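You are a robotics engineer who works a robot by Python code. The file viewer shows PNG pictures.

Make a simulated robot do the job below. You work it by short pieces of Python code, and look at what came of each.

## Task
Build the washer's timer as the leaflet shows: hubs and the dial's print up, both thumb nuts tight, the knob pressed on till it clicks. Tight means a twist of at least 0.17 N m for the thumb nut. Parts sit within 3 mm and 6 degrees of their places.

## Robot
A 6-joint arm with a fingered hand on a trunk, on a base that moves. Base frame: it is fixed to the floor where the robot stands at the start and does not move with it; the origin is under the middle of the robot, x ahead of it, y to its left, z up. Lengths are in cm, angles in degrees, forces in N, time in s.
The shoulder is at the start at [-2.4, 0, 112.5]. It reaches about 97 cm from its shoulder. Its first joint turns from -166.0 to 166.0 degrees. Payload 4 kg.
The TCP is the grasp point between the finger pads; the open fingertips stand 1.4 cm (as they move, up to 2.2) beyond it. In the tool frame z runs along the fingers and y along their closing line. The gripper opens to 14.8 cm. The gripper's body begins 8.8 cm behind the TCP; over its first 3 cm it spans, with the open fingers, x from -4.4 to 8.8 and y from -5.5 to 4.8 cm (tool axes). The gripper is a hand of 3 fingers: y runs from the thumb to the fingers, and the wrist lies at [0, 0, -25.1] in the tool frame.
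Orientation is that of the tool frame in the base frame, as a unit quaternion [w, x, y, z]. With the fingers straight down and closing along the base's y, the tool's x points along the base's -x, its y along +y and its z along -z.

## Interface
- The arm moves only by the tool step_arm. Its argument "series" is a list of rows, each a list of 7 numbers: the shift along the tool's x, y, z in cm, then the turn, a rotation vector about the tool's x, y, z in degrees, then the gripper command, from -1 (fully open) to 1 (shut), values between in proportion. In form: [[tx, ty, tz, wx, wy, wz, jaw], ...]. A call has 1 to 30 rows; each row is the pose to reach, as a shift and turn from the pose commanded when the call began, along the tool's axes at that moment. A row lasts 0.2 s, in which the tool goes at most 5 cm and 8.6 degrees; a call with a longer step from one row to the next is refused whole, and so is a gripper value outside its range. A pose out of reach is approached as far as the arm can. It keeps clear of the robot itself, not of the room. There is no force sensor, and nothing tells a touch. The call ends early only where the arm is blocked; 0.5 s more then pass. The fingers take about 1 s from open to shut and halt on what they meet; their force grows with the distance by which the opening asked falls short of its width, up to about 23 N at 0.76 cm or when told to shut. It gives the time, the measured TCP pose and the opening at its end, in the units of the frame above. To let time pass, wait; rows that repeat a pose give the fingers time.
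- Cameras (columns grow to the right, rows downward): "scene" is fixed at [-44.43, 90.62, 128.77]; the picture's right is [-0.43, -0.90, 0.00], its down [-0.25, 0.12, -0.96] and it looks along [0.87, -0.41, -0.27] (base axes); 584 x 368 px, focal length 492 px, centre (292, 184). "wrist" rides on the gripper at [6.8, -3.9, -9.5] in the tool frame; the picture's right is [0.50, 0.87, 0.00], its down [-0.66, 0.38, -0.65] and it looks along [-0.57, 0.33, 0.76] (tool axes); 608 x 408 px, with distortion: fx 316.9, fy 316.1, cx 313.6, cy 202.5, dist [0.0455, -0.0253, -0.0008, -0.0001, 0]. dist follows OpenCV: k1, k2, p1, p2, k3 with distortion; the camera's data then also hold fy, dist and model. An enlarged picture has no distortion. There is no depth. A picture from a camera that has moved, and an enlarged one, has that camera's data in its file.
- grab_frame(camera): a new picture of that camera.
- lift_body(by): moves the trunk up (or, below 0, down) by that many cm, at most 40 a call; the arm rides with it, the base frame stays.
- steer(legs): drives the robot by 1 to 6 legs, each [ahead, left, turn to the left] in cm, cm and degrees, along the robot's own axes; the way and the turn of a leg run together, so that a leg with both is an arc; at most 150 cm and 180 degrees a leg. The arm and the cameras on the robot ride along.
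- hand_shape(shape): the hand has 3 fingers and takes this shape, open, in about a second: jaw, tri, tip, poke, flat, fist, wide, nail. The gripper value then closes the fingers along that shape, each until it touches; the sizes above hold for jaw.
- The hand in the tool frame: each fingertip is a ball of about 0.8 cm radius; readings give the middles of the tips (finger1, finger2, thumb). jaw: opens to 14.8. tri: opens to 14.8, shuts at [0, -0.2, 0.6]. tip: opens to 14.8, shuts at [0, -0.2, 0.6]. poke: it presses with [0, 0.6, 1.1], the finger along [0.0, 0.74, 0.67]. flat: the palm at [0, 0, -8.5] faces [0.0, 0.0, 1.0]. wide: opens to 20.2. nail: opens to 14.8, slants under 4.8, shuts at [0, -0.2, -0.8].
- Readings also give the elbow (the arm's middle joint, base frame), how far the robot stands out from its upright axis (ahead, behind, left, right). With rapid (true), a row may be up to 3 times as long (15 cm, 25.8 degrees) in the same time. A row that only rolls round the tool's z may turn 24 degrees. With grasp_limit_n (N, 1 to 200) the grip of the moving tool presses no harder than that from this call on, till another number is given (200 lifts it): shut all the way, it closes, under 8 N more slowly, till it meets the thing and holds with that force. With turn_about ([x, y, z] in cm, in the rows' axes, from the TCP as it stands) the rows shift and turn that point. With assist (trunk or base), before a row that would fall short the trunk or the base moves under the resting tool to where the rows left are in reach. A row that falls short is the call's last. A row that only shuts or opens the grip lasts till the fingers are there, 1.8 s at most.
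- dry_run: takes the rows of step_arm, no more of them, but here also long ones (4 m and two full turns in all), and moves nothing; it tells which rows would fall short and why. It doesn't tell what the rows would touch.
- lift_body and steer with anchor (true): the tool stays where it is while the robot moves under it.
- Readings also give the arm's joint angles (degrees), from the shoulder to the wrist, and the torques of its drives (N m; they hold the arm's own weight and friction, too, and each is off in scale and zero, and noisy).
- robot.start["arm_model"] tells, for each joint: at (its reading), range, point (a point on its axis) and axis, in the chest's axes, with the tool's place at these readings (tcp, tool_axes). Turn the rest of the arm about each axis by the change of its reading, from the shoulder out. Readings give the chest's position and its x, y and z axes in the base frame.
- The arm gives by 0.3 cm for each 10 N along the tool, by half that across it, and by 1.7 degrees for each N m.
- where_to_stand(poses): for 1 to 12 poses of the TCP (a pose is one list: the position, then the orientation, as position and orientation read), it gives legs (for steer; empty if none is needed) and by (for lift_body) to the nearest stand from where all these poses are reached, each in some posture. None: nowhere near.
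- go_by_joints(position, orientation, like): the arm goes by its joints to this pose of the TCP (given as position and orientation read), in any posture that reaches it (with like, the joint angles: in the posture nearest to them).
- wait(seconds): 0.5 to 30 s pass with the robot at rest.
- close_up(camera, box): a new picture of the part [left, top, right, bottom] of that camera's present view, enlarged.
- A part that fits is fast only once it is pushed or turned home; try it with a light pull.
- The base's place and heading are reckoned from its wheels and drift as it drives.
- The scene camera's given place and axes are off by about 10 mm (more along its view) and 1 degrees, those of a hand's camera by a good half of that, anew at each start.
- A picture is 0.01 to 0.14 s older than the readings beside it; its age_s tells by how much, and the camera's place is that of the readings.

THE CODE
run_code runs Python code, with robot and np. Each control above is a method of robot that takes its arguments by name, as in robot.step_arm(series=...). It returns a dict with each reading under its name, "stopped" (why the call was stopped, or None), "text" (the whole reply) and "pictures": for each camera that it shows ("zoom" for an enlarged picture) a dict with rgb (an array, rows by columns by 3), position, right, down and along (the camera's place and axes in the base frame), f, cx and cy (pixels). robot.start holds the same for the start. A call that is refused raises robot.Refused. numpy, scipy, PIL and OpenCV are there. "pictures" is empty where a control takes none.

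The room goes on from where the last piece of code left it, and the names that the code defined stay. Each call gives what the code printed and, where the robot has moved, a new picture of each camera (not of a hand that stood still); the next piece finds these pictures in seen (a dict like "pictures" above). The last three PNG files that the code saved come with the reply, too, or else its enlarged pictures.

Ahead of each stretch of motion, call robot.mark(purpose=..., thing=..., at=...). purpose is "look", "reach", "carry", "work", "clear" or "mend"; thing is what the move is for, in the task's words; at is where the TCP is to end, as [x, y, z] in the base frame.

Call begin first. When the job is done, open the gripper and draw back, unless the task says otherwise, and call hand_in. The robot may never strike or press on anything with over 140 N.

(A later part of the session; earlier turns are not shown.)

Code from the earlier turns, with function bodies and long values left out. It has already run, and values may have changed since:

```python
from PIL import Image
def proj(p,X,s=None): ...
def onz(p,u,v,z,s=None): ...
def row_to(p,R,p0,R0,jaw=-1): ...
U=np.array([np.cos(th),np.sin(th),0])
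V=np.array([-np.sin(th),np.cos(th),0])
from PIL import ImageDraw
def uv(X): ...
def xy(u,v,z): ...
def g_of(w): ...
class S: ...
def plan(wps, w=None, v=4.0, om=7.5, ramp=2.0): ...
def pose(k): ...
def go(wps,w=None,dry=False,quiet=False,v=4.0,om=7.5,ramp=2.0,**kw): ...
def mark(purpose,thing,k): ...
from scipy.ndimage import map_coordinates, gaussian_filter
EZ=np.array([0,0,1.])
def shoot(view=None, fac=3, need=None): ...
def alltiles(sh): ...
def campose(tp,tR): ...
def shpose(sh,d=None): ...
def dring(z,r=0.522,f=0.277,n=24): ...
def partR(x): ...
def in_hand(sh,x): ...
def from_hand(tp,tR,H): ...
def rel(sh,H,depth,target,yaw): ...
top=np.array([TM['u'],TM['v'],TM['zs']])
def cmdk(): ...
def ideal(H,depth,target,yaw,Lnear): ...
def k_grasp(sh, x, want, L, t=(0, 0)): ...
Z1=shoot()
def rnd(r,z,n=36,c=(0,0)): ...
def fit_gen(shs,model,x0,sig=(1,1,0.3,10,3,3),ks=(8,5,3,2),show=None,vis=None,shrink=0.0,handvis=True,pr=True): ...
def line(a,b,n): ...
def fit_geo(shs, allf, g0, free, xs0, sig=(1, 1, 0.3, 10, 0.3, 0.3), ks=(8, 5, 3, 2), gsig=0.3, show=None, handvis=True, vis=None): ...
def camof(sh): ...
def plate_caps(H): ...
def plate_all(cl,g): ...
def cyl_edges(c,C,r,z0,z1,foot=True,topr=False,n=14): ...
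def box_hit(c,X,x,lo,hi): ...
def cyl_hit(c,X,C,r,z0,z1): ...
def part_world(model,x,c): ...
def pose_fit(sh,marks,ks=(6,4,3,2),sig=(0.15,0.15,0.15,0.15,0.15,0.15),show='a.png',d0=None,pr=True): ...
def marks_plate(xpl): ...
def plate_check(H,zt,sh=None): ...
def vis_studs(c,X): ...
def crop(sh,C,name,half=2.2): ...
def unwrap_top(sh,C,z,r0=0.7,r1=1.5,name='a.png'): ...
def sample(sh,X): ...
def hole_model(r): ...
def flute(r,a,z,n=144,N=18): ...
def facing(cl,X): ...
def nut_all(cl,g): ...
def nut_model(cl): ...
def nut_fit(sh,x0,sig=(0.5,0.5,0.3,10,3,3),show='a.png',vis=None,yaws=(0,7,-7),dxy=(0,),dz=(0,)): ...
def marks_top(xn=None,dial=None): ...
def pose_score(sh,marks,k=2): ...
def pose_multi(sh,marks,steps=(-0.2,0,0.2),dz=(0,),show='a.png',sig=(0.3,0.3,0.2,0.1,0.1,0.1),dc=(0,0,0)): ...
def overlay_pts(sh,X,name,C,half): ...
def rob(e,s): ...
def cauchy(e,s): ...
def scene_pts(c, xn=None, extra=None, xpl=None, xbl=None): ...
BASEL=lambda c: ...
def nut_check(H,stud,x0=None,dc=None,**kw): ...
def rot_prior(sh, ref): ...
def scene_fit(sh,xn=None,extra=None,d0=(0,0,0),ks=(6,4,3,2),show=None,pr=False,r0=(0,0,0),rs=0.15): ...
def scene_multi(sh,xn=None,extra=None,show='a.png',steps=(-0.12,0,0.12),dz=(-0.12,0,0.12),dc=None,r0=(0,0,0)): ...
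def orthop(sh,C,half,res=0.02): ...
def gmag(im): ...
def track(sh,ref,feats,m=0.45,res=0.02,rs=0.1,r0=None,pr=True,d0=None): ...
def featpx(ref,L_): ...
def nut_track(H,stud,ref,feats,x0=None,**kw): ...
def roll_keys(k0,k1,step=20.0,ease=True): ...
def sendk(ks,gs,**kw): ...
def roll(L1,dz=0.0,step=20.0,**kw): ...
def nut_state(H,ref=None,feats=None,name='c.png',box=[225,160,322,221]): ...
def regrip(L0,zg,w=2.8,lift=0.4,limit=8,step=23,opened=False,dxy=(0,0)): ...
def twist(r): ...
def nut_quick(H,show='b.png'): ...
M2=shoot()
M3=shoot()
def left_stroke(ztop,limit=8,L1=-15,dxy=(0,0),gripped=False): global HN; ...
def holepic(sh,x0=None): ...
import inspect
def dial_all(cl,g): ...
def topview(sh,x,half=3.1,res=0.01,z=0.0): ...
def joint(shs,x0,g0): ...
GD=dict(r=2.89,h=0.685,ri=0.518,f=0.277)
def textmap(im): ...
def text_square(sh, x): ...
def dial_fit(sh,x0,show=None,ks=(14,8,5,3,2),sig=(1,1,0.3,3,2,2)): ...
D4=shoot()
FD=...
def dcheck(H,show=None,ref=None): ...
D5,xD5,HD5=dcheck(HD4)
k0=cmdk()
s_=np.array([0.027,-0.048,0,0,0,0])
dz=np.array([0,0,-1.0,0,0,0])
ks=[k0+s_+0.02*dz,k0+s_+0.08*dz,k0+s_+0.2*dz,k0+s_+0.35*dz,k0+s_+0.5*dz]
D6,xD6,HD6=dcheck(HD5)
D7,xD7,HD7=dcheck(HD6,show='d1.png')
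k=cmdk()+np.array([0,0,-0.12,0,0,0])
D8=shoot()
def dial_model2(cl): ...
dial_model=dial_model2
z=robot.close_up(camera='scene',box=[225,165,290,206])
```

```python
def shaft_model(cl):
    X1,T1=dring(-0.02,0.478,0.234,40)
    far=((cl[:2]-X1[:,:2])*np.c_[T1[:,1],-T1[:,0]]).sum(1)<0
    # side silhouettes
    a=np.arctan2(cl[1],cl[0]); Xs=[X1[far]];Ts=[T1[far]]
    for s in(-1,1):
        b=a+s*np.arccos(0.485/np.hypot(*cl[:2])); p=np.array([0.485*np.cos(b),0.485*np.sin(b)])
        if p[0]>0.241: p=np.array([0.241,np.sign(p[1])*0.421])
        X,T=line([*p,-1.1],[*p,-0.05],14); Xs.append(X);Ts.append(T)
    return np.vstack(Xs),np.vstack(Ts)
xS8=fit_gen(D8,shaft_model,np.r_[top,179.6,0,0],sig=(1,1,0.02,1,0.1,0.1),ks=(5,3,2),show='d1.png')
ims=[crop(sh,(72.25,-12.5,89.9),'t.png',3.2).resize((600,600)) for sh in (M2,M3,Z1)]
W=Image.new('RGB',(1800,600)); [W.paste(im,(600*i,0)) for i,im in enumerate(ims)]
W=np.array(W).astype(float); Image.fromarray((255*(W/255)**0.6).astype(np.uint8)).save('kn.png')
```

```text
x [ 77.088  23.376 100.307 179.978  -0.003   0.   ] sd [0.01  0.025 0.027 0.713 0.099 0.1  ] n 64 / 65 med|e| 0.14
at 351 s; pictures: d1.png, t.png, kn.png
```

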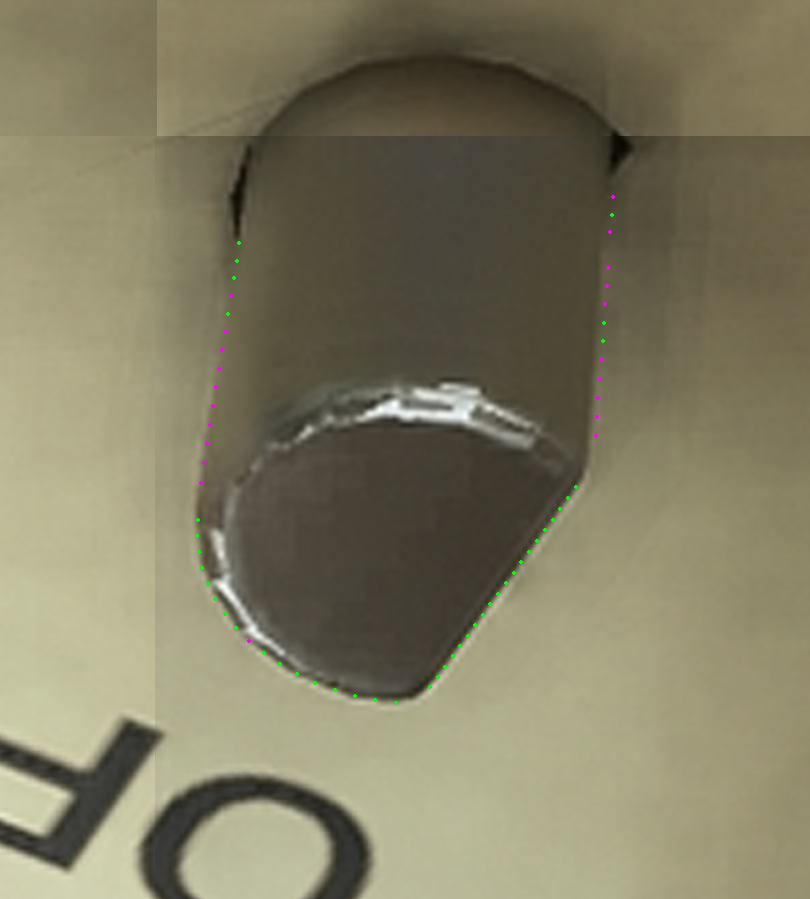

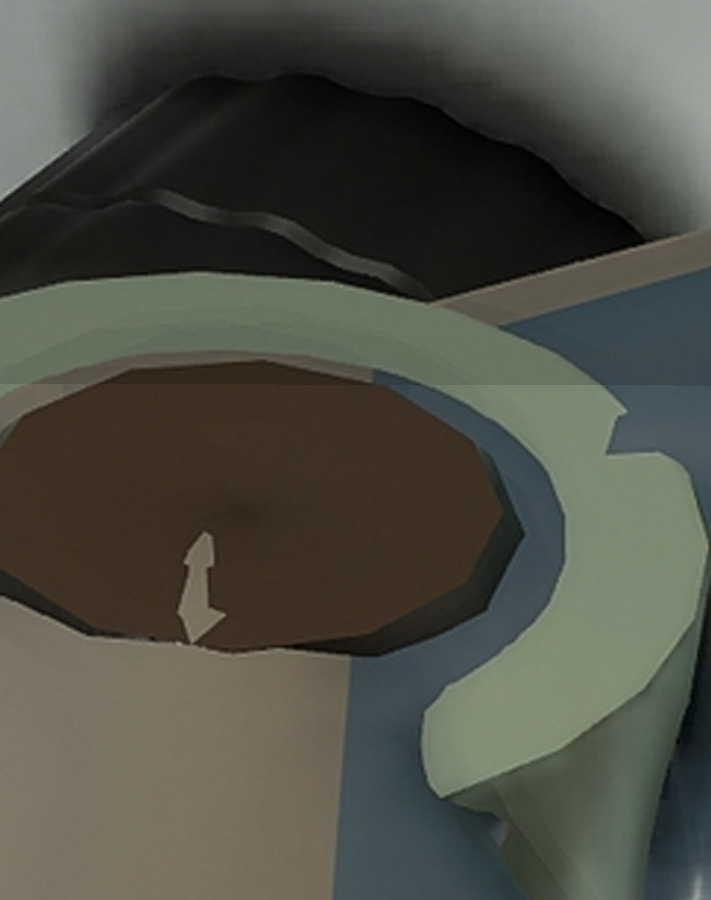

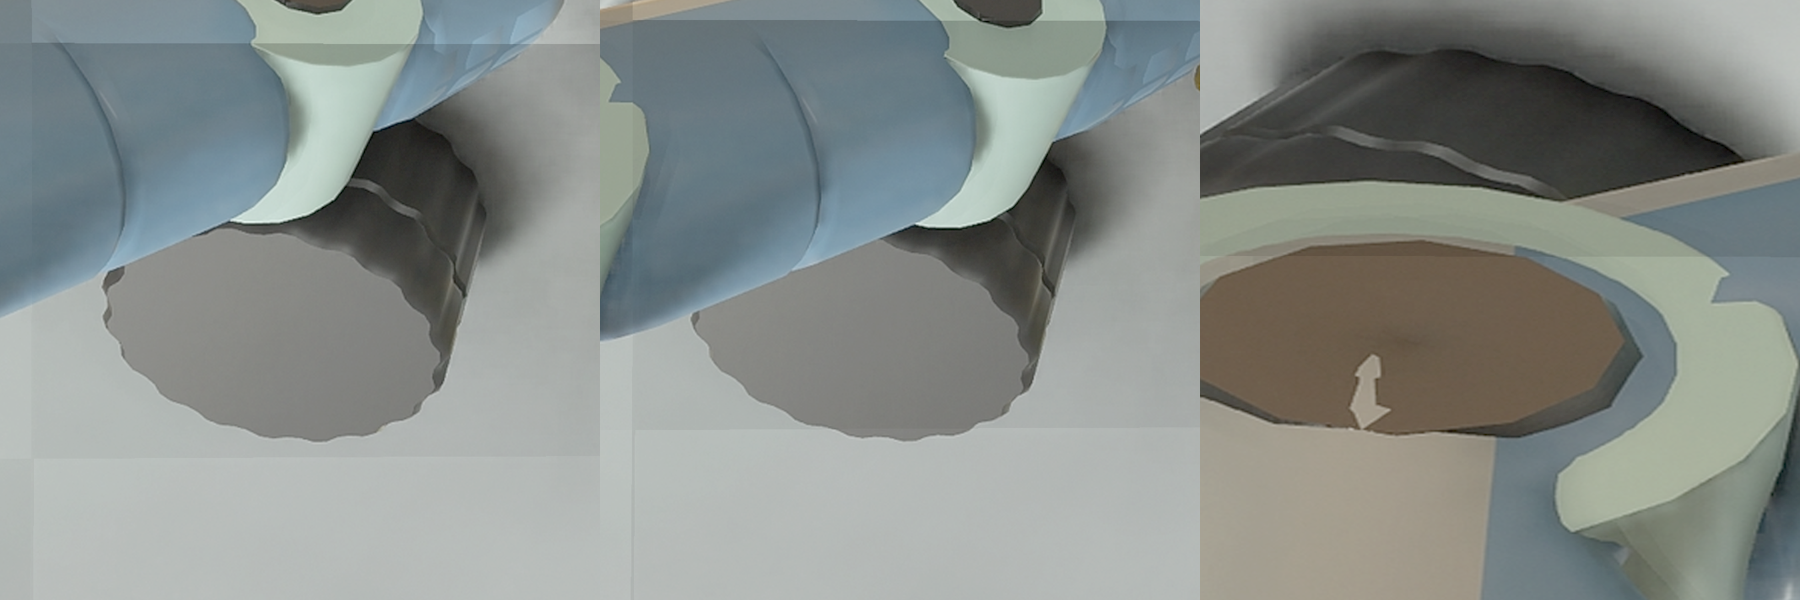

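```python
k0=cmdk(); kh=np.array([72.2,-12.5,92.6,170.0])
wps=[[k0[0],k0[1],102.2,k0[3]],[76.5,20.0,103.2,127],[73.0,-6.0,96.6,164],[72.25,-12.0,93.7,169.5],kh]
Q,gs=plan(wps,4.8,4.0,7.5); print(np.round(Q[:,:4],1))
res=robot.dry_run(series=[[float(x) for x in row_to(*pose(k),S.p,S.R,g)] for k,g in zip(Q,gs)]); print(res['text'])
if 'every row is in reach' in res['text']:
    gs=[S.g]*3+list(np.linspace(S.g,g_of(4.8),len(Q)-5))+[g_of(4.8)]*2
    mark('reach','knob',[72.25,-12.5,90.5])
    r=sendk(list(Q),gs)
    B1=shoot(); alltiles(B1); B1['d']=np.r_[(S.p-shpose(B1,np.zeros(6))[0])*0.5,0,0,0]
    im=np.array(crop(B1,(72.25,-12.5,89.9),'kn.png',2.8)).astype(float); Image.fromarray((255*(im/255)**0.6).astype(np.uint8)).save('kn.png')
```

```text
[[ 76.9  23.5 100.5 121.1]
 [ 76.8  22.5 102.8 122.7]
 [ 76.4  18.8 103.2 128.9]
 [ 75.9  15.1 102.8 134.8]
 [ 75.4  11.4 102.2 140.5]
 [ 74.9   7.8 101.3 146. ]
 [ 74.4   4.2 100.2 151.2]
 [ 73.9   0.6  99.  156.1]
 [ 73.4  -2.9  97.7 160.5]
 [ 72.9  -6.4  96.5 164.4]
 [ 72.5  -9.9  95.1 167.7]
 [ 72.2 -12.1  93.5 169.6]
 [ 72.2 -12.5  92.6 170. ]]
every row is in reach
fingertips at the last pose, as now bent (base frame): [[76.2, 14.9, 92.2], [69.5, 17.2, 92.1], [74.8, 21.8, 92.1]]
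t 354.0 uvz [ 72.411 -12.383  92.65 ] L 169.95 tilt [ 0.256 -0.017] err [0.211 0.117 0.05 ] w 4.68 stop None
  tips [[2.72, 1.64, 0.53], [-2.72, 1.63, 0.57], [0.08, -3.23, 0.6]] j [79.3, 28.8, 0.0, 112.4, 12.2, 38.2, -49.1] tq [2.41, -18.0, -0.71, -4.72, 0.03, 0.16, -0.09] trunk [-27.5, 4.2]
at 354 s; pictures: scene, wrist, kn.png
```

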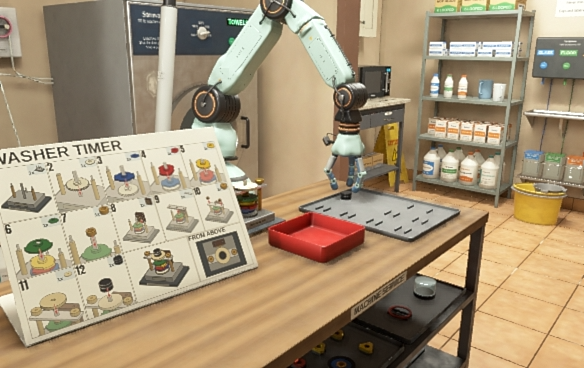

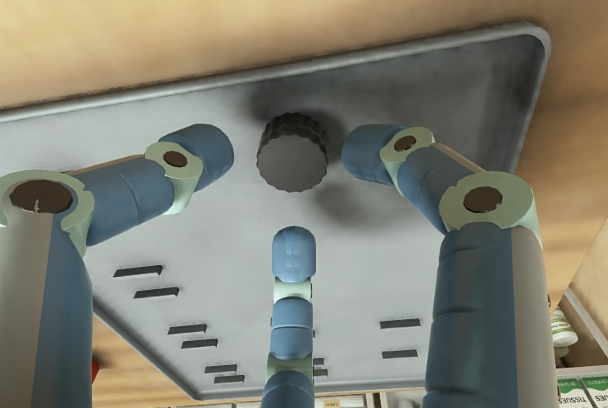

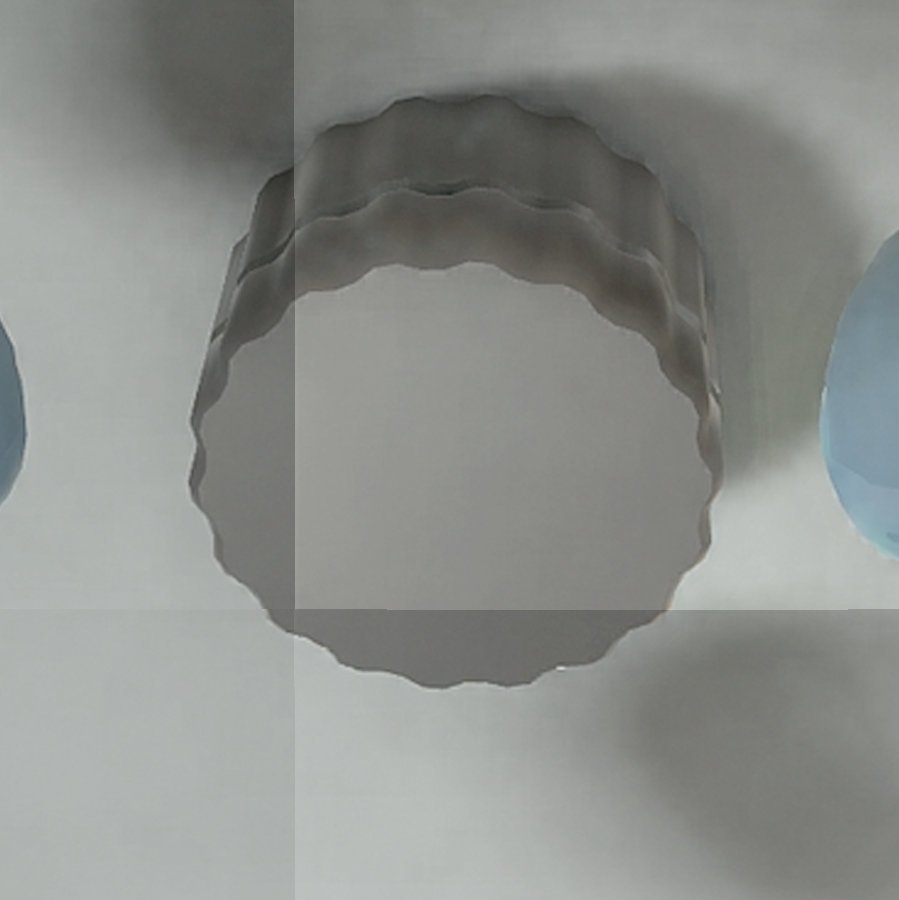

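```python
def knob_all(cl,g):
    X1,T1=flute(g['r']-g['b'],g['a'],0,144); X2,T2=flute(g['r']-0.01,g['a'],-g['h']+0.02,144); X3,T3=flute(g['r'],g['a'],-g['m'],144); X4,T4=flute(g['r']-0.005,g['a'],-0.01,144)
    f1=facing(cl,X1); f2=facing(cl,X2)
    return np.vstack([X1,X2,X3]),np.vstack([T1,T2,T3]),np.r_[np.abs(f1)>0.35,f2>0.5,f2>0.6]
GK=dict(r=1.62,b=0.03,a=0.04,h=2.0,m=0.85)
def km(cl):
    X,T,v=knob_all(cl,GK); return X[v],T[v]
def top_only(cl):
    X,T=rnd(GK['r']-0.03,0,72); return X,T
x0=fit_gen(B1,top_only,[72.2,-12.5,90.6,0,0,0],sig=(1,1,0.01,0.01,0.01,0.01),ks=(25,16,10,8))
best=None
for yaw in np.arange(0,20,2.5):
    x=x0.copy(); x[3]=yaw
    def tf(cl):
        X,T=flute(GK['r']-0.03,GK['a'],0,144); return X,T
    print(yaw,end=' '); x=fit_gen(B1,tf,x,sig=(1,1,0.5,5,0.01,0.01),ks=(8,5,3))
```

```text
x [ 71.962 -12.461  89.926  -0.     -0.002   0.001] sd [0.014 0.006 0.022 0.01  0.01  0.01 ] n 72 / 72 med|e| 1.66
0.0 x [ 71.849 -12.433  89.752   1.965  -0.003   0.001] sd [0.01  0.004 0.016 0.211 0.01  0.01 ] n 144 / 144 med|e| 0.36
2.5 x [ 71.848 -12.434  89.751   2.033  -0.003   0.001] sd [0.01  0.004 0.016 0.209 0.01  0.01 ] n 144 / 144 med|e| 0.34
5.0 x [ 71.846 -12.433  89.748   2.089  -0.003   0.001] sd [0.01  0.004 0.016 0.21  0.01  0.01 ] n 144 / 144 med|e| 0.34
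7.5 x [ 71.848 -12.434  89.751   2.113  -0.003   0.001] sd [0.01  0.004 0.016 0.213 0.01  0.01 ] n 144 / 144 med|e| 0.34
10.0 x [ 71.874 -12.445  89.788   3.667  -0.003   0.001] sd [0.016 0.006 0.023 0.313 0.01  0.01 ] n 138 / 144 med|e| 0.82
12.5 x [ 71.946 -12.435  89.887  16.658  -0.002   0.001] sd [0.021 0.009 0.033 0.439 0.01  0.01 ] n 102 / 144 med|e| 1.08
15.0 x [ 71.856 -12.433  89.762  21.517  -0.003   0.001] sd [0.011 0.004 0.017 0.235 0.01  0.01 ] n 142 / 144 med|e| 0.48
17.5 x [ 71.847 -12.432  89.749  21.917  -0.003   0.001] sd [0.01  0.004 0.016 0.21  0.01  0.01 ] n 144 / 144 med|e| 0.38
at 354 s; pictures: none, as the robot has not moved
```

```python
c,A=campose(*shpose(B1)); Xf=xy(71.848,-12.434,89.751)
def scaled(z):
    s=(c[2]-z)/(c[2]-Xf[2]); return uv(c+(Xf-c)*s),s
x1,s=scaled(90.5); print(x1,s)
GK=dict(r=1.59*s+0.03,b=0.03,a=0.04,h=1.9,m=0.8)
xs_,g_=fit_geo([B1],knob_all,GK,['r','a','h','m'],[np.r_[x1,2.0,0,0]],sig=(1,1,0.002,5,0.01,0.01),ks=(14,8,5,3,2),show=['kn.png'])
print('bottom',xs_[0][2]-g_['h'])
im=np.array(Image.open('kn.png').convert('RGB')).astype(float); Image.fromarray((255*(im/255)**0.6).astype(np.uint8)).save('kn.png')
for sh in (M2,M3):
    def tf(cl): return flute(g_['r']-g_['b'],g_['a'],0,144)
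    fit_gen(sh,tf,xs_[0],sig=(1,1,0.002,3,0.01,0.01),ks=(16,10,6,3,2))
    print(uv(campose(*shpose(sh))[0]))
print(uv(c))
```

```text
[ 72.335 -12.583  90.5  ] 0.939269076038308
[[ 72.337 -12.583  90.5     2.031  -0.      0.   ]]
{'r': (np.float64(1.521), np.float64(0.002)), 'a': (np.float64(0.031), np.float64(0.002)), 'h': (np.float64(2.084), np.float64(0.011)), 'm': (np.float64(0.814), np.float64(0.011))}
bottom 88.4159196732175
x [ 72.311 -12.505  90.5     2.008  -0.      0.   ] sd [0.003 0.004 0.002 0.272 0.01  0.01 ] n 140 / 144 med|e| 0.14
[ 76.842 -23.506  99.723]
x [ 72.373 -12.412  90.5     2.042  -0.001  -0.   ] sd [0.004 0.004 0.002 0.32  0.01  0.01 ] n 116 / 144 med|e| 0.17
[ 76.929 -23.474  99.391]
[ 79.862 -14.879 102.084]
at 354 s; pictures: kn.png
```

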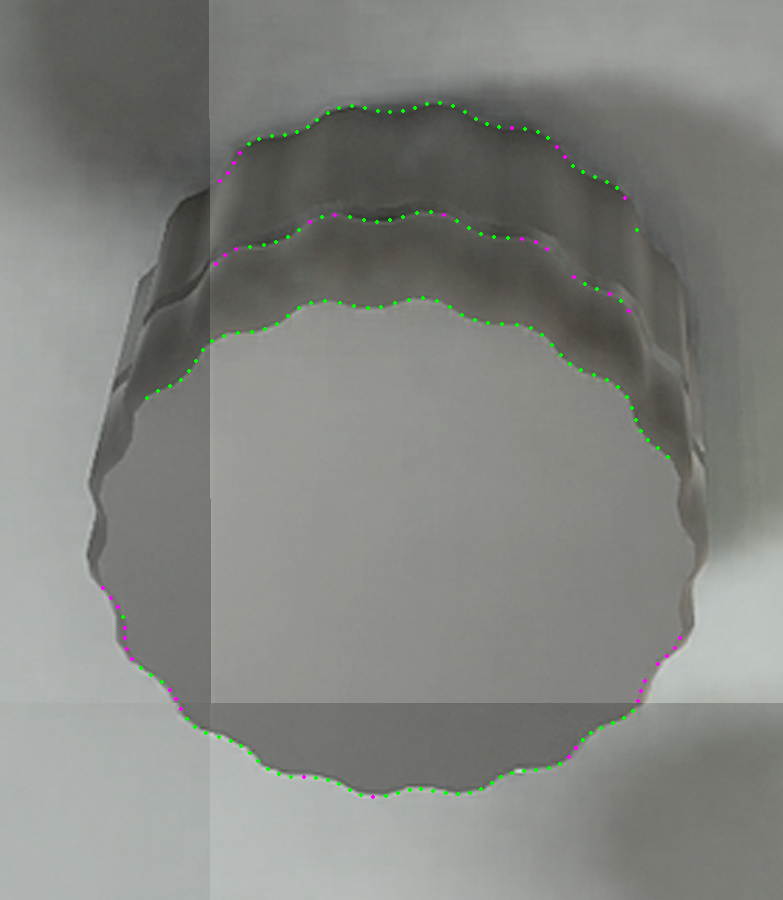

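```python
GK=dict(r=1.503,b=0.03,a=0.031,h=2.06,m=0.80)
def kfit(sh,x0,show=None,ks=(10,6,3,2),sig=(1,1,0.3,4,1.5,1.5),vis=None):
    x=fit_gen(sh,km,x0,sig=sig,ks=ks,show=show,vis=vis,shrink=0.1)
    if show:
        im=np.array(Image.open(show).convert('RGB')).astype(float); Image.fromarray((255*(im/255)**0.65).astype(np.uint8)).save(show)
    return x
xB1=kfit(B1,[72.43,-12.61,90.64,2,0,0],sig=(1,1,0.02,4,0.1,0.1))
cam=camof(B1); print('rim',[uv(onz(cam,*p,89.6)).round(2) for p in [(200,88),(300,68),(400,48)]])
kg=k_grasp(B1,xB1,[0,0,-0.1],172.0); print(kg)
r=go([kg],4.0,v=1.2)
B2=shoot(); alltiles(B2); B2['d']=np.r_[(S.p-shpose(B2,np.zeros(6))[0])*0.5,0,0,0]
xB2=kfit(B2,xB1,'kn.png',ks=(16,10,6,3,2),sig=(1,1,0.3,2,0.3,0.3)); print(in_hand(B2,xB2)[0])
```

```text
x [ 72.429 -12.611  90.643   2.012  -0.025   0.01 ] sd [0.007 0.004 0.012 0.264 0.091 0.094] n 183 / 187 med|e| 0.23
rim [array([75.96, -9.65, 89.6 ]), array([ 76.03, -13.67,  89.6 ]), array([ 76.06, -17.38,  89.6 ])]
[ 72.376 -12.55   90.55  172.      0.      0.   ]
t 355.1 uvz [ 72.551 -12.661  90.65 ] L 171.68 tilt [ 0.256 -0.013] err [ 0.175 -0.111  0.1  ] w 3.72 stop None
  tips [[2.48, 1.43, 0.69], [-2.45, 1.42, 0.69], [-0.02, -2.75, 0.67]] j [78.8, 31.1, 0.0, 113.0, 13.0, 35.3, -51.5] tq [2.21, -19.12, -0.71, -3.85, 0.13, 0.04, -0.09] trunk [-27.5, 4.2]
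x [ 72.409 -12.422  90.611   1.969  -0.098  -0.091] sd [0.009 0.004 0.012 0.26  0.123 0.175] n 180 / 188 med|e| 0.19
[-0.031 -0.079 -0.103]
at 355 s; pictures: scene, wrist, kn.png
```

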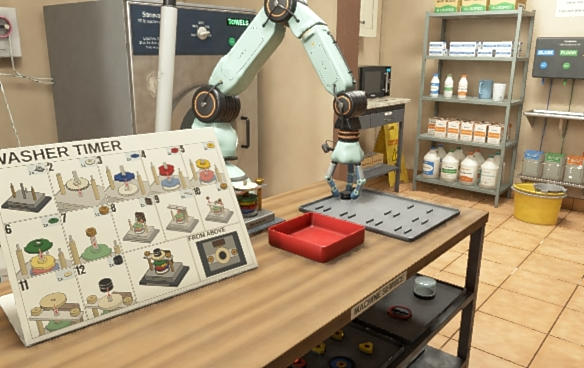

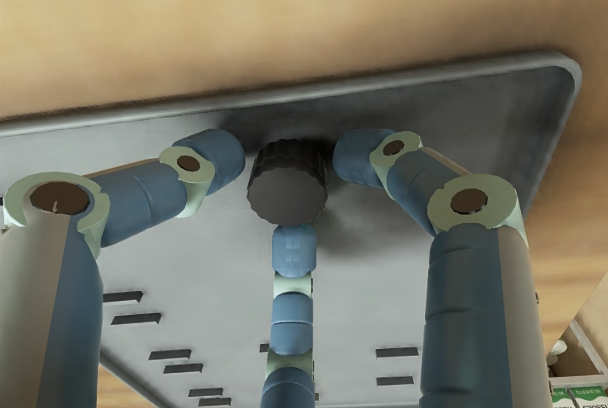

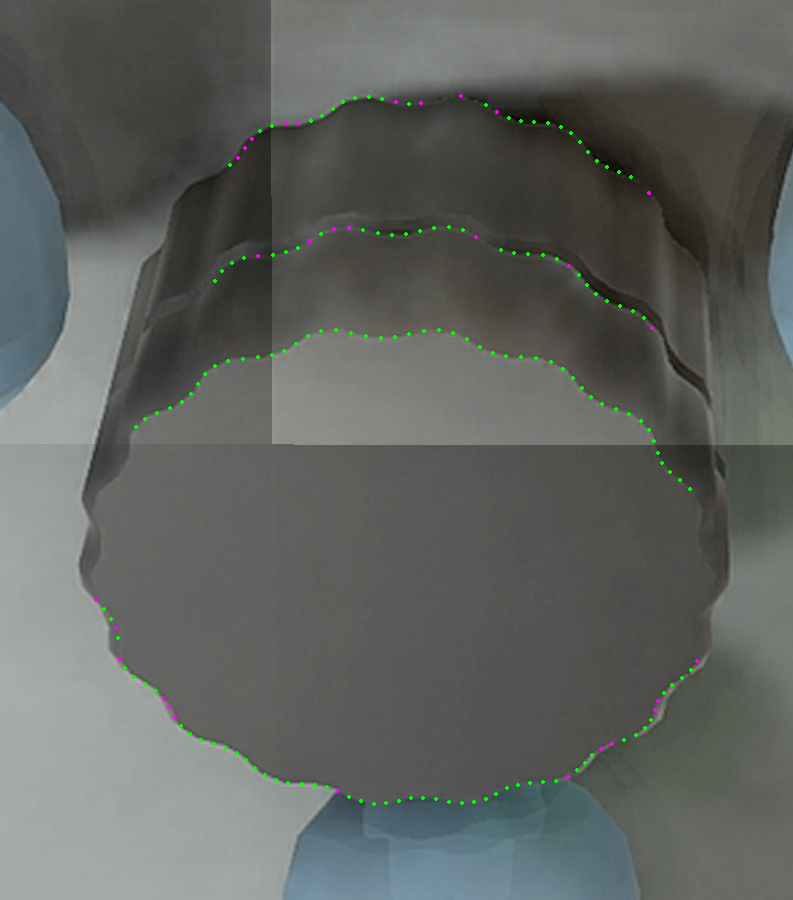

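```python
k=cmdk()
r=sendk([k]*5,[g_of(w) for w in (3.4,3.0,2.65,2.3,2.3)],grasp_limit_n=16)
B3=shoot(); alltiles(B3); B3['d']=np.r_[(S.p-shpose(B3,np.zeros(6))[0])*0.5,0,0,0]
xB3=kfit(B3,from_hand(*shpose(B3),in_hand(B2,xB2)),'kn.png',ks=(16,10,6,3,2),sig=(1,1,0.3,2,1.5,1.5)); HB=in_hand(B3,xB3); print(HB[0])
```

```text
t 356.5 uvz [ 72.549 -12.638  90.66 ] L 171.68 tilt [ 0.256 -0.013] err [ 0.173 -0.089  0.11 ] w 3.12 stop None
  tips [[1.85, 0.94, 0.42], [-1.85, 1.08, 0.44], [-0.02, -2.22, 0.52]] j [78.9, 31.1, 0.0, 113.0, 13.0, 35.3, -51.5] tq [1.95, -19.23, -0.9, -4.16, 0.09, 0.14, -0.12] trunk [-27.5, 4.2]
x [ 72.497 -12.515  90.699   5.999  -0.032  -0.259] sd [0.01  0.004 0.013 0.286 0.15  0.211] n 174 / 188 med|e| 0.19
[ 0.104 -0.057 -0.185]
at 357 s; pictures: scene, wrist, kn.png
```

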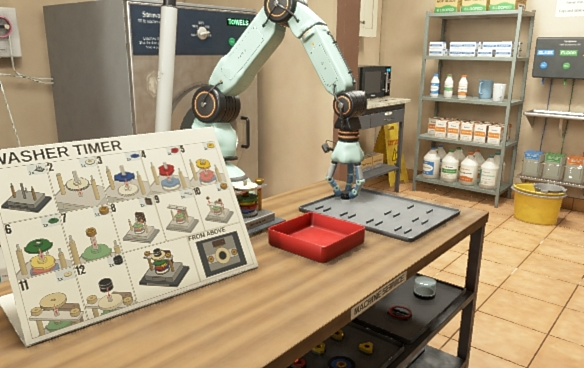

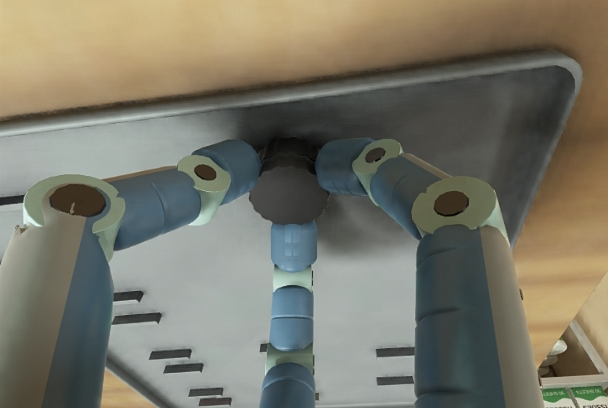

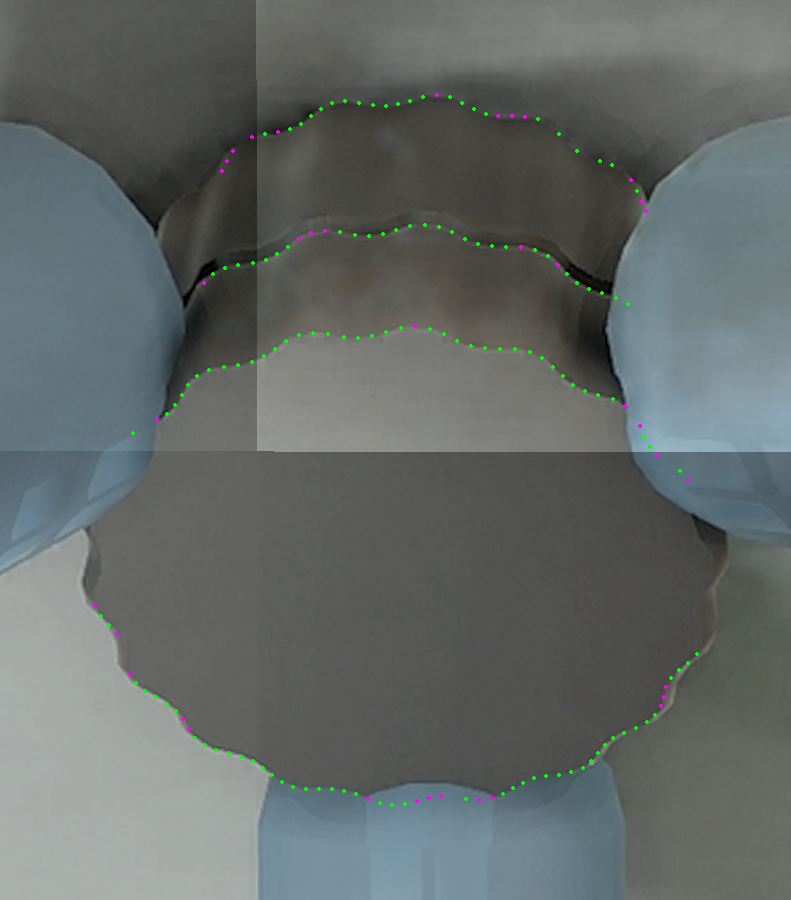

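```python
YK=4.6-60
kk=ideal(HB,GK['h'],top+[0,0,0.5],YK,110); print(kk)
kk[:2]-=[0.07,-0.05]; kk[4:]-=[0.25,-0.02]
k0=cmdk()
wps=[[k0[0],k0[1],93.2,171.5],[72.9,-7.5,98.0,163],[76.3,17.0,103.9,118],[kk[0]-0.05,kk[1]-0.5,103.5,kk[3]+0.5,kk[4],kk[5]],kk]
Q,gs=plan(wps,None,3.6,7.5,2.5); print(np.round(Q,1))
res=robot.dry_run(series=[[float(x) for x in row_to(*pose(k),S.p,S.R,g)] for k,g in zip(Q,gs)]); print(res['text'])
if 'every row is in reach' in res['text']:
    mark('carry','knob',[kk[0],kk[1],101.0])
    r=sendk(list(Q),gs)
    B4=shoot(); alltiles(B4); B4['d']=np.r_[(S.p-shpose(B4,np.zeros(6))[0])*0.5,0,0,0]
    xB4=kfit(B4,from_hand(*shpose(B4),HB),'kn.png',ks=(12,8,5,3,2),sig=(1,1,0.3,2,1.5,1.5)); HB4=in_hand(B4,xB4); print(HB4[0]); rel(B4,HB4,GK['h'],top,YK)
    z=robot.close_up(camera='scene',box=[225,155,290,196]); Image.fromarray(z['pictures']['zoom']['rgb']).resize((1168,736),Image.BICUBIC).save('sc.png')
```

```text
[ 77.056  23.491 102.688 110.269  -0.071  -0.28 ]
[[ 72.4 -12.5  91.2 172.    0.    0. ]
 [ 72.4 -12.5  93.3 171.5   0.    0. ]
 [ 72.6 -10.7  96.  168.2   0.    0. ]
 [ 72.9  -7.9  97.8 163.7   0.    0. ]
 [ 73.2  -4.8  99.2 158.2   0.    0. ]
 [ 73.7  -1.7 100.4 152.1   0.    0. ]
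 [ 74.1   1.5 101.4 145.8   0.    0. ]
 [ 74.6   4.7 102.3 139.4   0.    0. ]
 [ 75.1   8.  103.  133.1   0.    0. ]
 [ 75.6  11.3 103.5 127.1   0.    0. ]
 [ 76.   14.6 103.8 121.5   0.    0. ]
 [ 76.4  18.  103.9 116.7  -0.   -0. ]
 [ 76.8  21.3 103.7 112.6  -0.2  -0.2]
 [ 77.   23.3 103.3 110.6  -0.3  -0.3]
 [ 77.   23.5 102.7 110.3  -0.3  -0.3]]
every row is in reach
fingertips at the last pose, as now bent (base frame): [[64.5, 51.4, 102.3], [63.7, 54.9, 102.3], [67.2, 53.8, 102.2]]
t 359.9 uvz [ 76.863  23.317 102.64 ] L 110.46 tilt [ 0.015 -0.256] err [-0.122 -0.224 -0.048] w 3.09 stop None
  tips [[1.71, 0.96, 0.39], [-1.78, 0.93, 0.44], [-0.02, -2.22, 0.52]] j [125.1, 28.2, 0.0, 102.5, 7.9, 54.2, -30.8] tq [1.46, -18.57, -0.82, -5.5, 0.03, 0.01, -0.03] trunk [-27.5, 4.2]
x [ 77.127  23.41  102.897 -56.444   0.468   0.157] sd [0.005 0.009 0.013 0.326 0.244 0.144] n 172 / 187 med|e| 0.30
[ 0.061 -0.096 -0.186]
foot-target [0.015 0.025 0.523] yaw err -1.04 lean [0.468 0.157] | tcp-cmd [ 0.057 -0.056  0.022] L-cmd 0.18 tool tilt [ 0.134 -0.324]
at 360 s; pictures: scene, wrist, kn.png, sc.png
```

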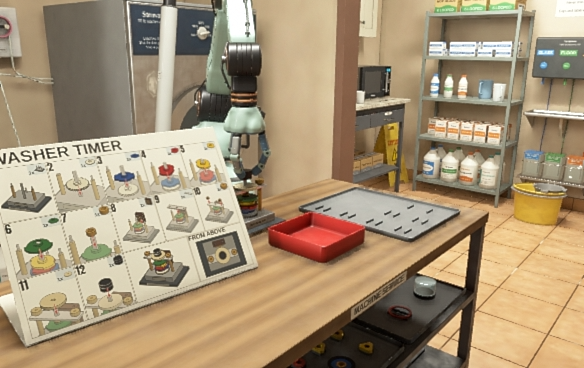

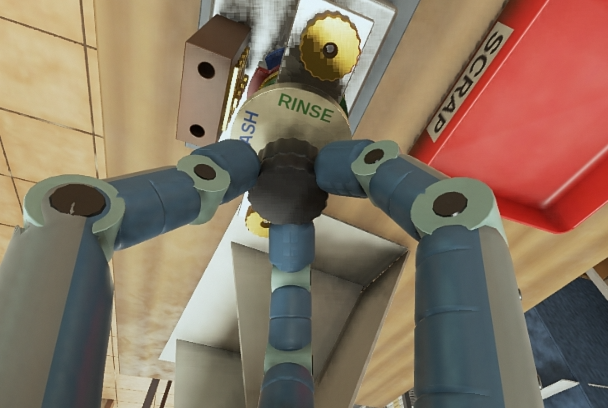

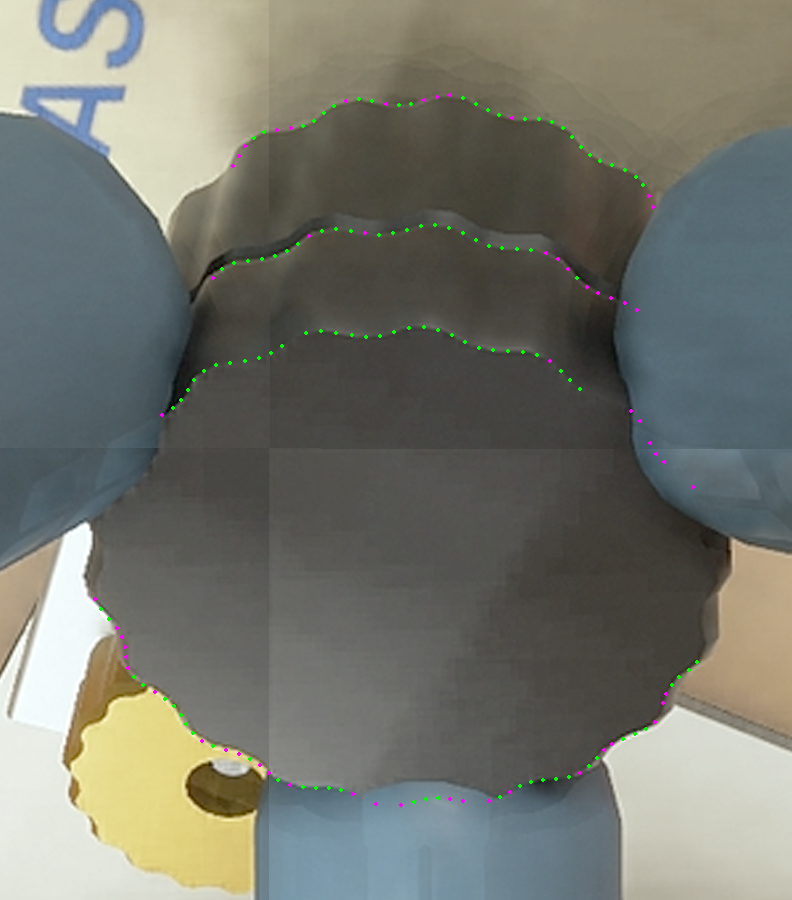

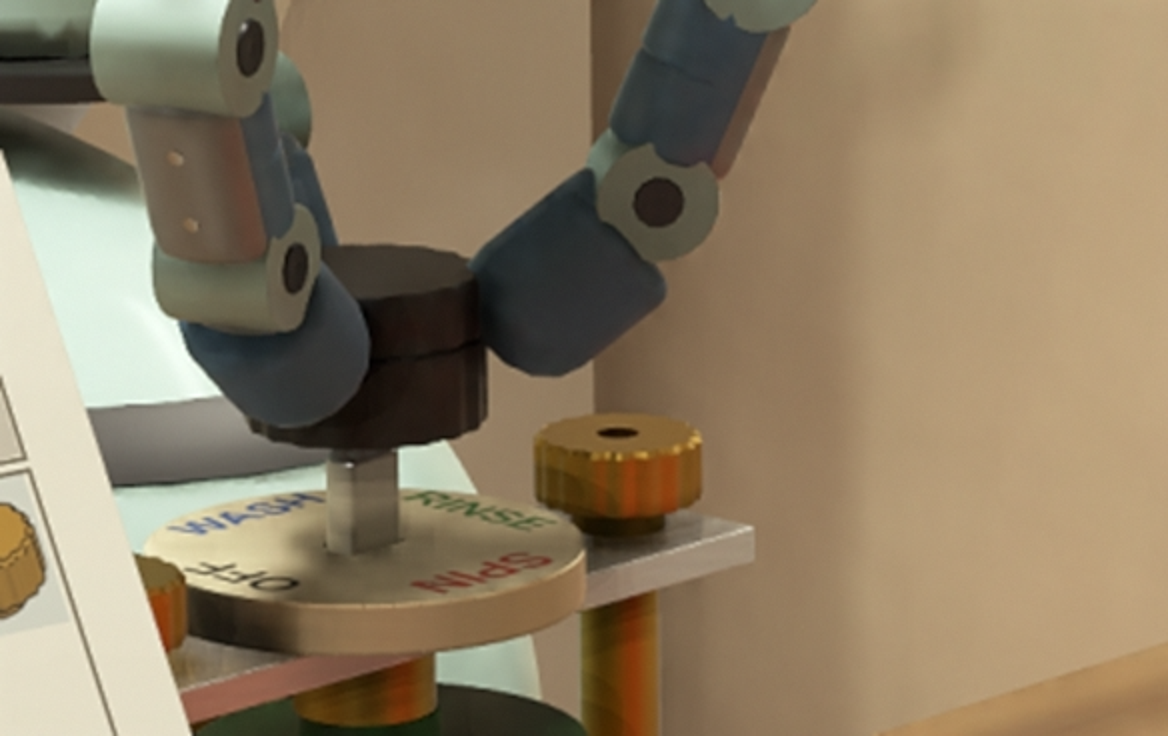

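```python
xDial=np.r_[top[0],top[1],99.06,180.25,0,0]
zt=99.06
def dl(a,b): 
    return uv(partR(xDial).apply([a,b,0])+xy(*xDial[:3]))
FK=[(np.array([81.66,21.83,97.49]),0.55),(np.array([82.55,21.0,97.49]),0.45),(np.array([77.06,18.62,99.6]),0.5),(np.array([77.06,18.62,99.6]),1.2),(dl(-0.7,2.15),0.45),(dl(0.7,2.15),0.45),(dl(-2.15,0.75),0.42)]+[FD[4],FD[6],FD[7]]
for ref in (D8,D4):
    track(B4,ref,FK if ref is D8 else FK[:4]+FK[7:],d0=np.r_[B4['d'][:3],D8['d'][3:]*0.5],rs=0.2)
    rel(B4,HB4,GK['h'],top,YK)
track(B4,D8,FK,d0=B4['d'],rs=0.2); xB4=from_hand(*shpose(B4),HB4)
ZS=robot.close_up(camera='scene',box=[225,160,290,201])['pictures']['zoom']; print({k:v for k,v in ZS.items() if k!='rgb'},ZS['rgb'].shape)
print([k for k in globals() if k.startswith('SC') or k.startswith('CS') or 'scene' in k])
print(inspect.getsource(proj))
```

```text
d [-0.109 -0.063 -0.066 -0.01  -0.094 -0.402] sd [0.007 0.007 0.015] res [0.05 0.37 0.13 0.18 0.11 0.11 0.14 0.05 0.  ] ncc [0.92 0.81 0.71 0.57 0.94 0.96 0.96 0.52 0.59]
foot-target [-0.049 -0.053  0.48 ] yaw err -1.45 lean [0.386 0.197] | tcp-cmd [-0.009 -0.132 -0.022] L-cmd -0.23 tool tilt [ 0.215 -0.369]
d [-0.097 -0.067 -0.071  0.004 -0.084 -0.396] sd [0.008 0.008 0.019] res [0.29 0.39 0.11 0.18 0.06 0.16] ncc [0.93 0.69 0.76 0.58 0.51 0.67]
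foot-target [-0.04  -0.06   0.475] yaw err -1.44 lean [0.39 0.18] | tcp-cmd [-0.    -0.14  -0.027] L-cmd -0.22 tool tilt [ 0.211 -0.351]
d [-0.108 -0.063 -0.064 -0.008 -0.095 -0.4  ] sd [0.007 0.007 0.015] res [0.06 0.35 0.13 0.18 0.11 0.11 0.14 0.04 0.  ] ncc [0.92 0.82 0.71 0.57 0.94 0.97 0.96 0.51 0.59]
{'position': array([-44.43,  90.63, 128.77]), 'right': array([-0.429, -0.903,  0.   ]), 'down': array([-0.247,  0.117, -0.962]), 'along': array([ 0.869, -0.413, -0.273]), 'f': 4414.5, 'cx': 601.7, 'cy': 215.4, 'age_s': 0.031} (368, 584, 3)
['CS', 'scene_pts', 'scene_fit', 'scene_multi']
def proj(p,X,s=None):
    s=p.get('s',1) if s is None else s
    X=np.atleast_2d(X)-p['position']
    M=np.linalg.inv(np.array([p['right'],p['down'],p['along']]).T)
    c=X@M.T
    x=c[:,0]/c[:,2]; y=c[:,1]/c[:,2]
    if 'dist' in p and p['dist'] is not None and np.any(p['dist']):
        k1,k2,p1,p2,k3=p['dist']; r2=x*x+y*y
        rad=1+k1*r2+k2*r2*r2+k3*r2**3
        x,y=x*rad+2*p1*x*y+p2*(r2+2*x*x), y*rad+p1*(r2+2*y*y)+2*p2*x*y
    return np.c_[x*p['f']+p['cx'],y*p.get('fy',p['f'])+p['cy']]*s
at 360 s; pictures: 2094_zoom.png
```

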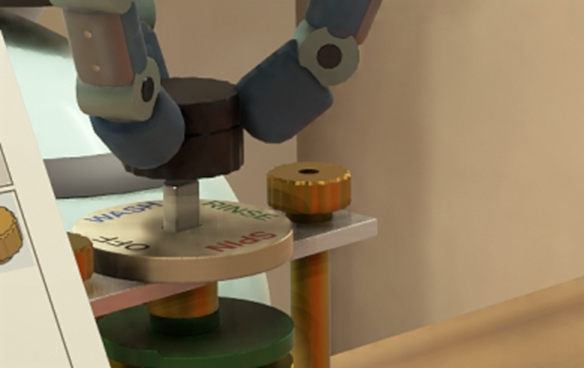

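```python
def side_shift(Z,X,T,q0,rng=4.0):
    im=gaussian_filter(Z['rgb'].astype(np.float32),(0.8,0.8,0)); a=proj(Z,X,s=1); t=proj(Z,X+0.01*T,s=1)-a; t/=np.linalg.norm(t,axis=1)[:,None]; n=np.c_[-t[:,1],t[:,0]]
    def sc(o):
        p1=a+o+n-0.5; p2=a+o-n-0.5
        g=np.stack([map_coordinates(im[...,c],[p1[:,1],p1[:,0]],order=1)-map_coordinates(im[...,c],[p2[:,1],p2[:,0]],order=1) for c in range(3)],1)
        return np.sqrt(np.linalg.norm(g,axis=1)).mean()
    o=np.array(q0,float)
    for r_,st in ((rng,max(0.5,rng/20)),(1.0,0.1)):
        g=np.arange(-r_,r_+1e-6,st); Sx=np.array([[sc(o+[x,y]) for x in g] for y in g]); i,j=np.unravel_index(Sx.argmax(),Sx.shape); o=o+[g[j],g[i]]
    return o,a+o
cs=ZS['position']; cl=uv(cs)-top; azs=np.degrees(np.arctan2(cl[1],cl[0])); print('scene az',azs,'elev',np.degrees(np.arctan2(cl[2],np.hypot(*cl[:2]))),'px/cm',ZS['f']/((xy(*top)-cs)@ZS['along']))
def arc(C,r,z,a0,a1,n=20):
    a=np.radians(azs+np.linspace(a0,a1,n)); X=np.array([xy(C[0]+r*np.cos(t),C[1]+r*np.sin(t),z) for t in a]); T=-np.sin(a)[:,None]*U+np.cos(a)[:,None]*V; return X,T
def vline(C,r,a,z0,z1,n=12):
    t=np.radians(azs+a); return np.array([xy(C[0]+r*np.cos(t),C[1]+r*np.sin(t),z) for z in np.linspace(z0,z1,n)]),np.tile(EZ,(n,1))
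cat=lambda L_:(np.vstack([l[0] for l in L_]),np.vstack([l[1] for l in L_]))
def side(Z,xk,name='sc.png',o0=None,shaft=True):
    Xd,Td=cat([arc(top,2.87,99.05,-50,80,30),arc(top,2.87,98.39,-30,70,20),vline(top,2.87,90,98.45,99.0),arc(top,2.87,99.05,-150,-75,12)])
    od,qd=side_shift(Z,Xd,Td,o0 if o0 is not None else [0,0],rng=3 if o0 is not None else 110)
    out=[qd]; s=Z['f']/((xy(*top)-cs)@Z['along'])
    if shaft:
        Xs,Ts=cat([vline(top,0.485,-90,99.2,100.1),vline(top,0.485,179.6+60.2-azs,99.2,100.1)]); os_,qs=side_shift(Z,Xs,Ts,od,2); out.append(qs); print('shaft-dial px',(os_-od).round(2))
    Xk,Tk=cat([arc(xk,1.51,xk[2]-GK['h']+0.02,-10,75,24),vline(xk,1.525,90,xk[2]-1.95,xk[2]-1.3),arc(xk,1.51,xk[2]-GK['h']+0.02,-80,-50,6)]); ok_,qk=side_shift(Z,Xk,Tk,od,8); out.append(qk)
    Xt,Tt=arc(xk,1.49,xk[2]-0.01,125,190,20); ot,qt=side_shift(Z,Xt,Tt,ok_,2); out.append(qt)
    print('dial off',od.round(1),'knob foot vs wrist estimate: right %.3f up %.3f'%((ok_-od)[0]/s,-(ok_-od)[1]/s),'top up %.3f'%(-(ot-od)[1]/s))
    im=Image.fromarray(Z['rgb']).resize((584*3,368*3),Image.BICUBIC); d=ImageDraw.Draw(im)
    for x,y in np.vstack(out)*3: d.ellipse([x-1.5,y-1.5,x+1.5,y+1.5],fill=(0,255,0))
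    im.crop((0,100,1200,950)).save(name); return od
q=proj(ZS,xy(top[0],top[1],99.06)[None],s=1)[0]; print(q)
OD=side(ZS,xB4,o0=np.array([182,228])-q)
```

```text
scene az 140.3610323963221 elev 13.801373119829833 px/cm 37.261068844192856
[108.144 109.6  ]
shaft-dial px [-3. -3.]
dial off [ 77.9 121. ] knob foot vs wrist estimate: right 0.016 up 0.030 top up 0.094
at 360 s; pictures: sc.png
```

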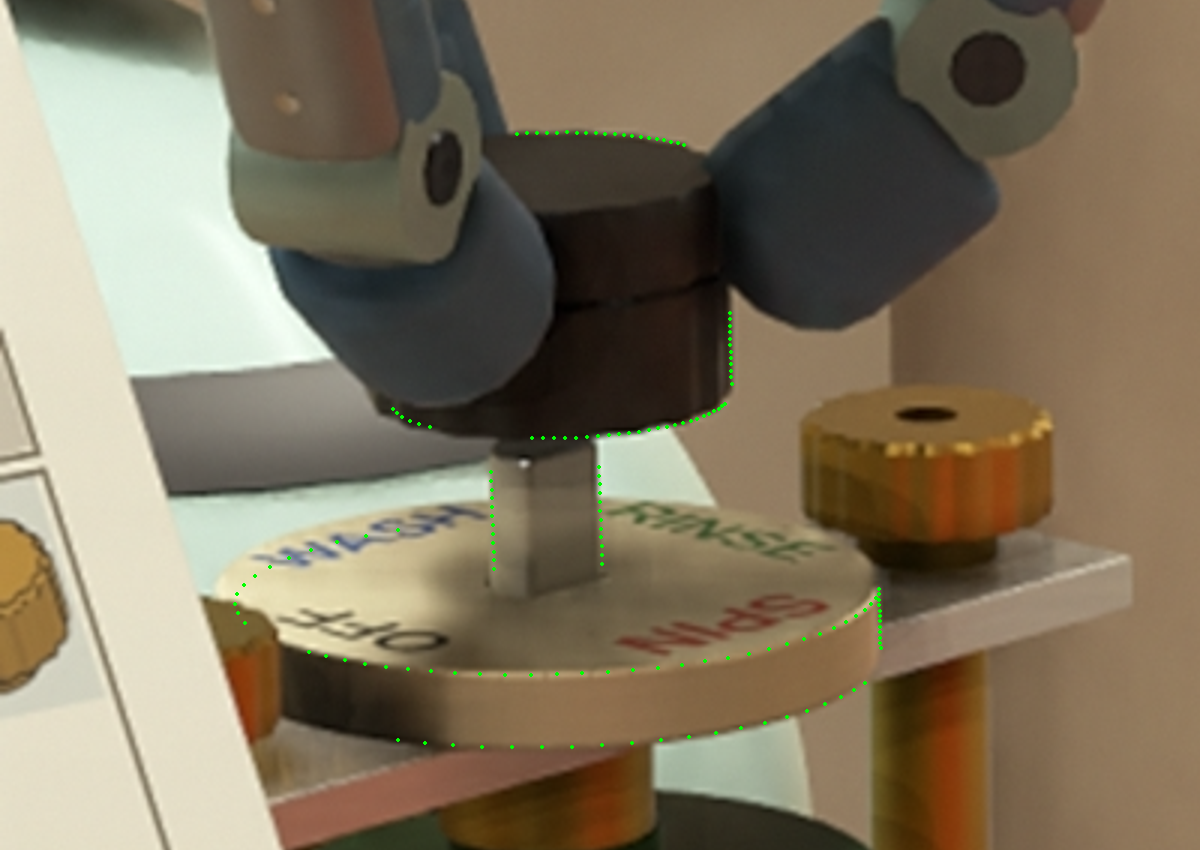

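```python
k=cmdk()+np.array([0.055,0.05,-0.38,1.3,-0.2,-0.1])
r=go([k],None,v=0.3,ramp=1)
FK2=FK[:7]+[(np.array([81.69,24.98,97.49]),0.55),(np.array([80.75,25.8,97.49]),0.45),FD[4]]
def kcheck(H,ref,show='kn.png',F=None):
    sh=shoot(); alltiles(sh); track(sh,ref,F or FK2,d0=np.r_[(S.p-shpose(sh,np.zeros(6))[0])*0.5,ref['d'][3:]],rs=0.2,m=0.6)
    x=kfit(sh,from_hand(*shpose(sh),H),show,ks=(12,8,5,3,2),sig=(1,1,0.3,2,1.5,1.5)); H2=in_hand(sh,x); print('in hand',H2[0].round(3)); rel(sh,H2,GK['h'],top,YK); return sh,x,H2
def sidepic(name='sc.png'):
    Z=robot.close_up(camera='scene',box=[225,160,290,201])['pictures']['zoom']; Image.fromarray(Z['rgb']).resize((584*3,368*3),Image.BICUBIC).crop((0,100,1200,950)).save(name); return Z
B5,xB5,HB5=kcheck(HB4,B4); Z5=sidepic()
```

```text
t 360.8 uvz [ 77.063  23.562 102.43 ] L 111.35 tilt [-0.124 -0.47 ] err [ 0.023 -0.03   0.122] w 3.09 stop None
  tips [[1.71, 0.96, 0.39], [-1.78, 0.93, 0.44], [-0.02, -2.22, 0.52]] j [125.3, 28.4, 0.0, 102.9, 8.3, 53.5, -32.1] tq [1.64, -18.44, -0.68, -5.33, 0.08, 0.08, -0.07] trunk [-27.5, 4.2]
d [-0.015 -0.132 -0.062  0.558 -0.061 -0.629] sd [0.007 0.007 0.015] res [0.06 0.19 0.08 0.15 0.05 0.12 0.11 0.23 0.31] ncc [0.99 0.96 0.87 0.83 0.97 0.95 0.97 0.96 0.88]
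x [ 77.13   23.421 102.468 -56.03    0.637  -0.1  ] sd [0.005 0.01  0.014 0.323 0.249 0.15 ] n 164 / 187 med|e| 0.40
in hand [ 0.061 -0.094 -0.185]
foot-target [0.012 0.045 0.095] yaw err -0.63 lean [ 0.637 -0.1  ] | tcp-cmd [ 0.006 -0.095 -0.025] L-cmd -0.83 tool tilt [-0.012 -0.121]
at 361 s; pictures: scene, wrist, kn.png, sc.png
```

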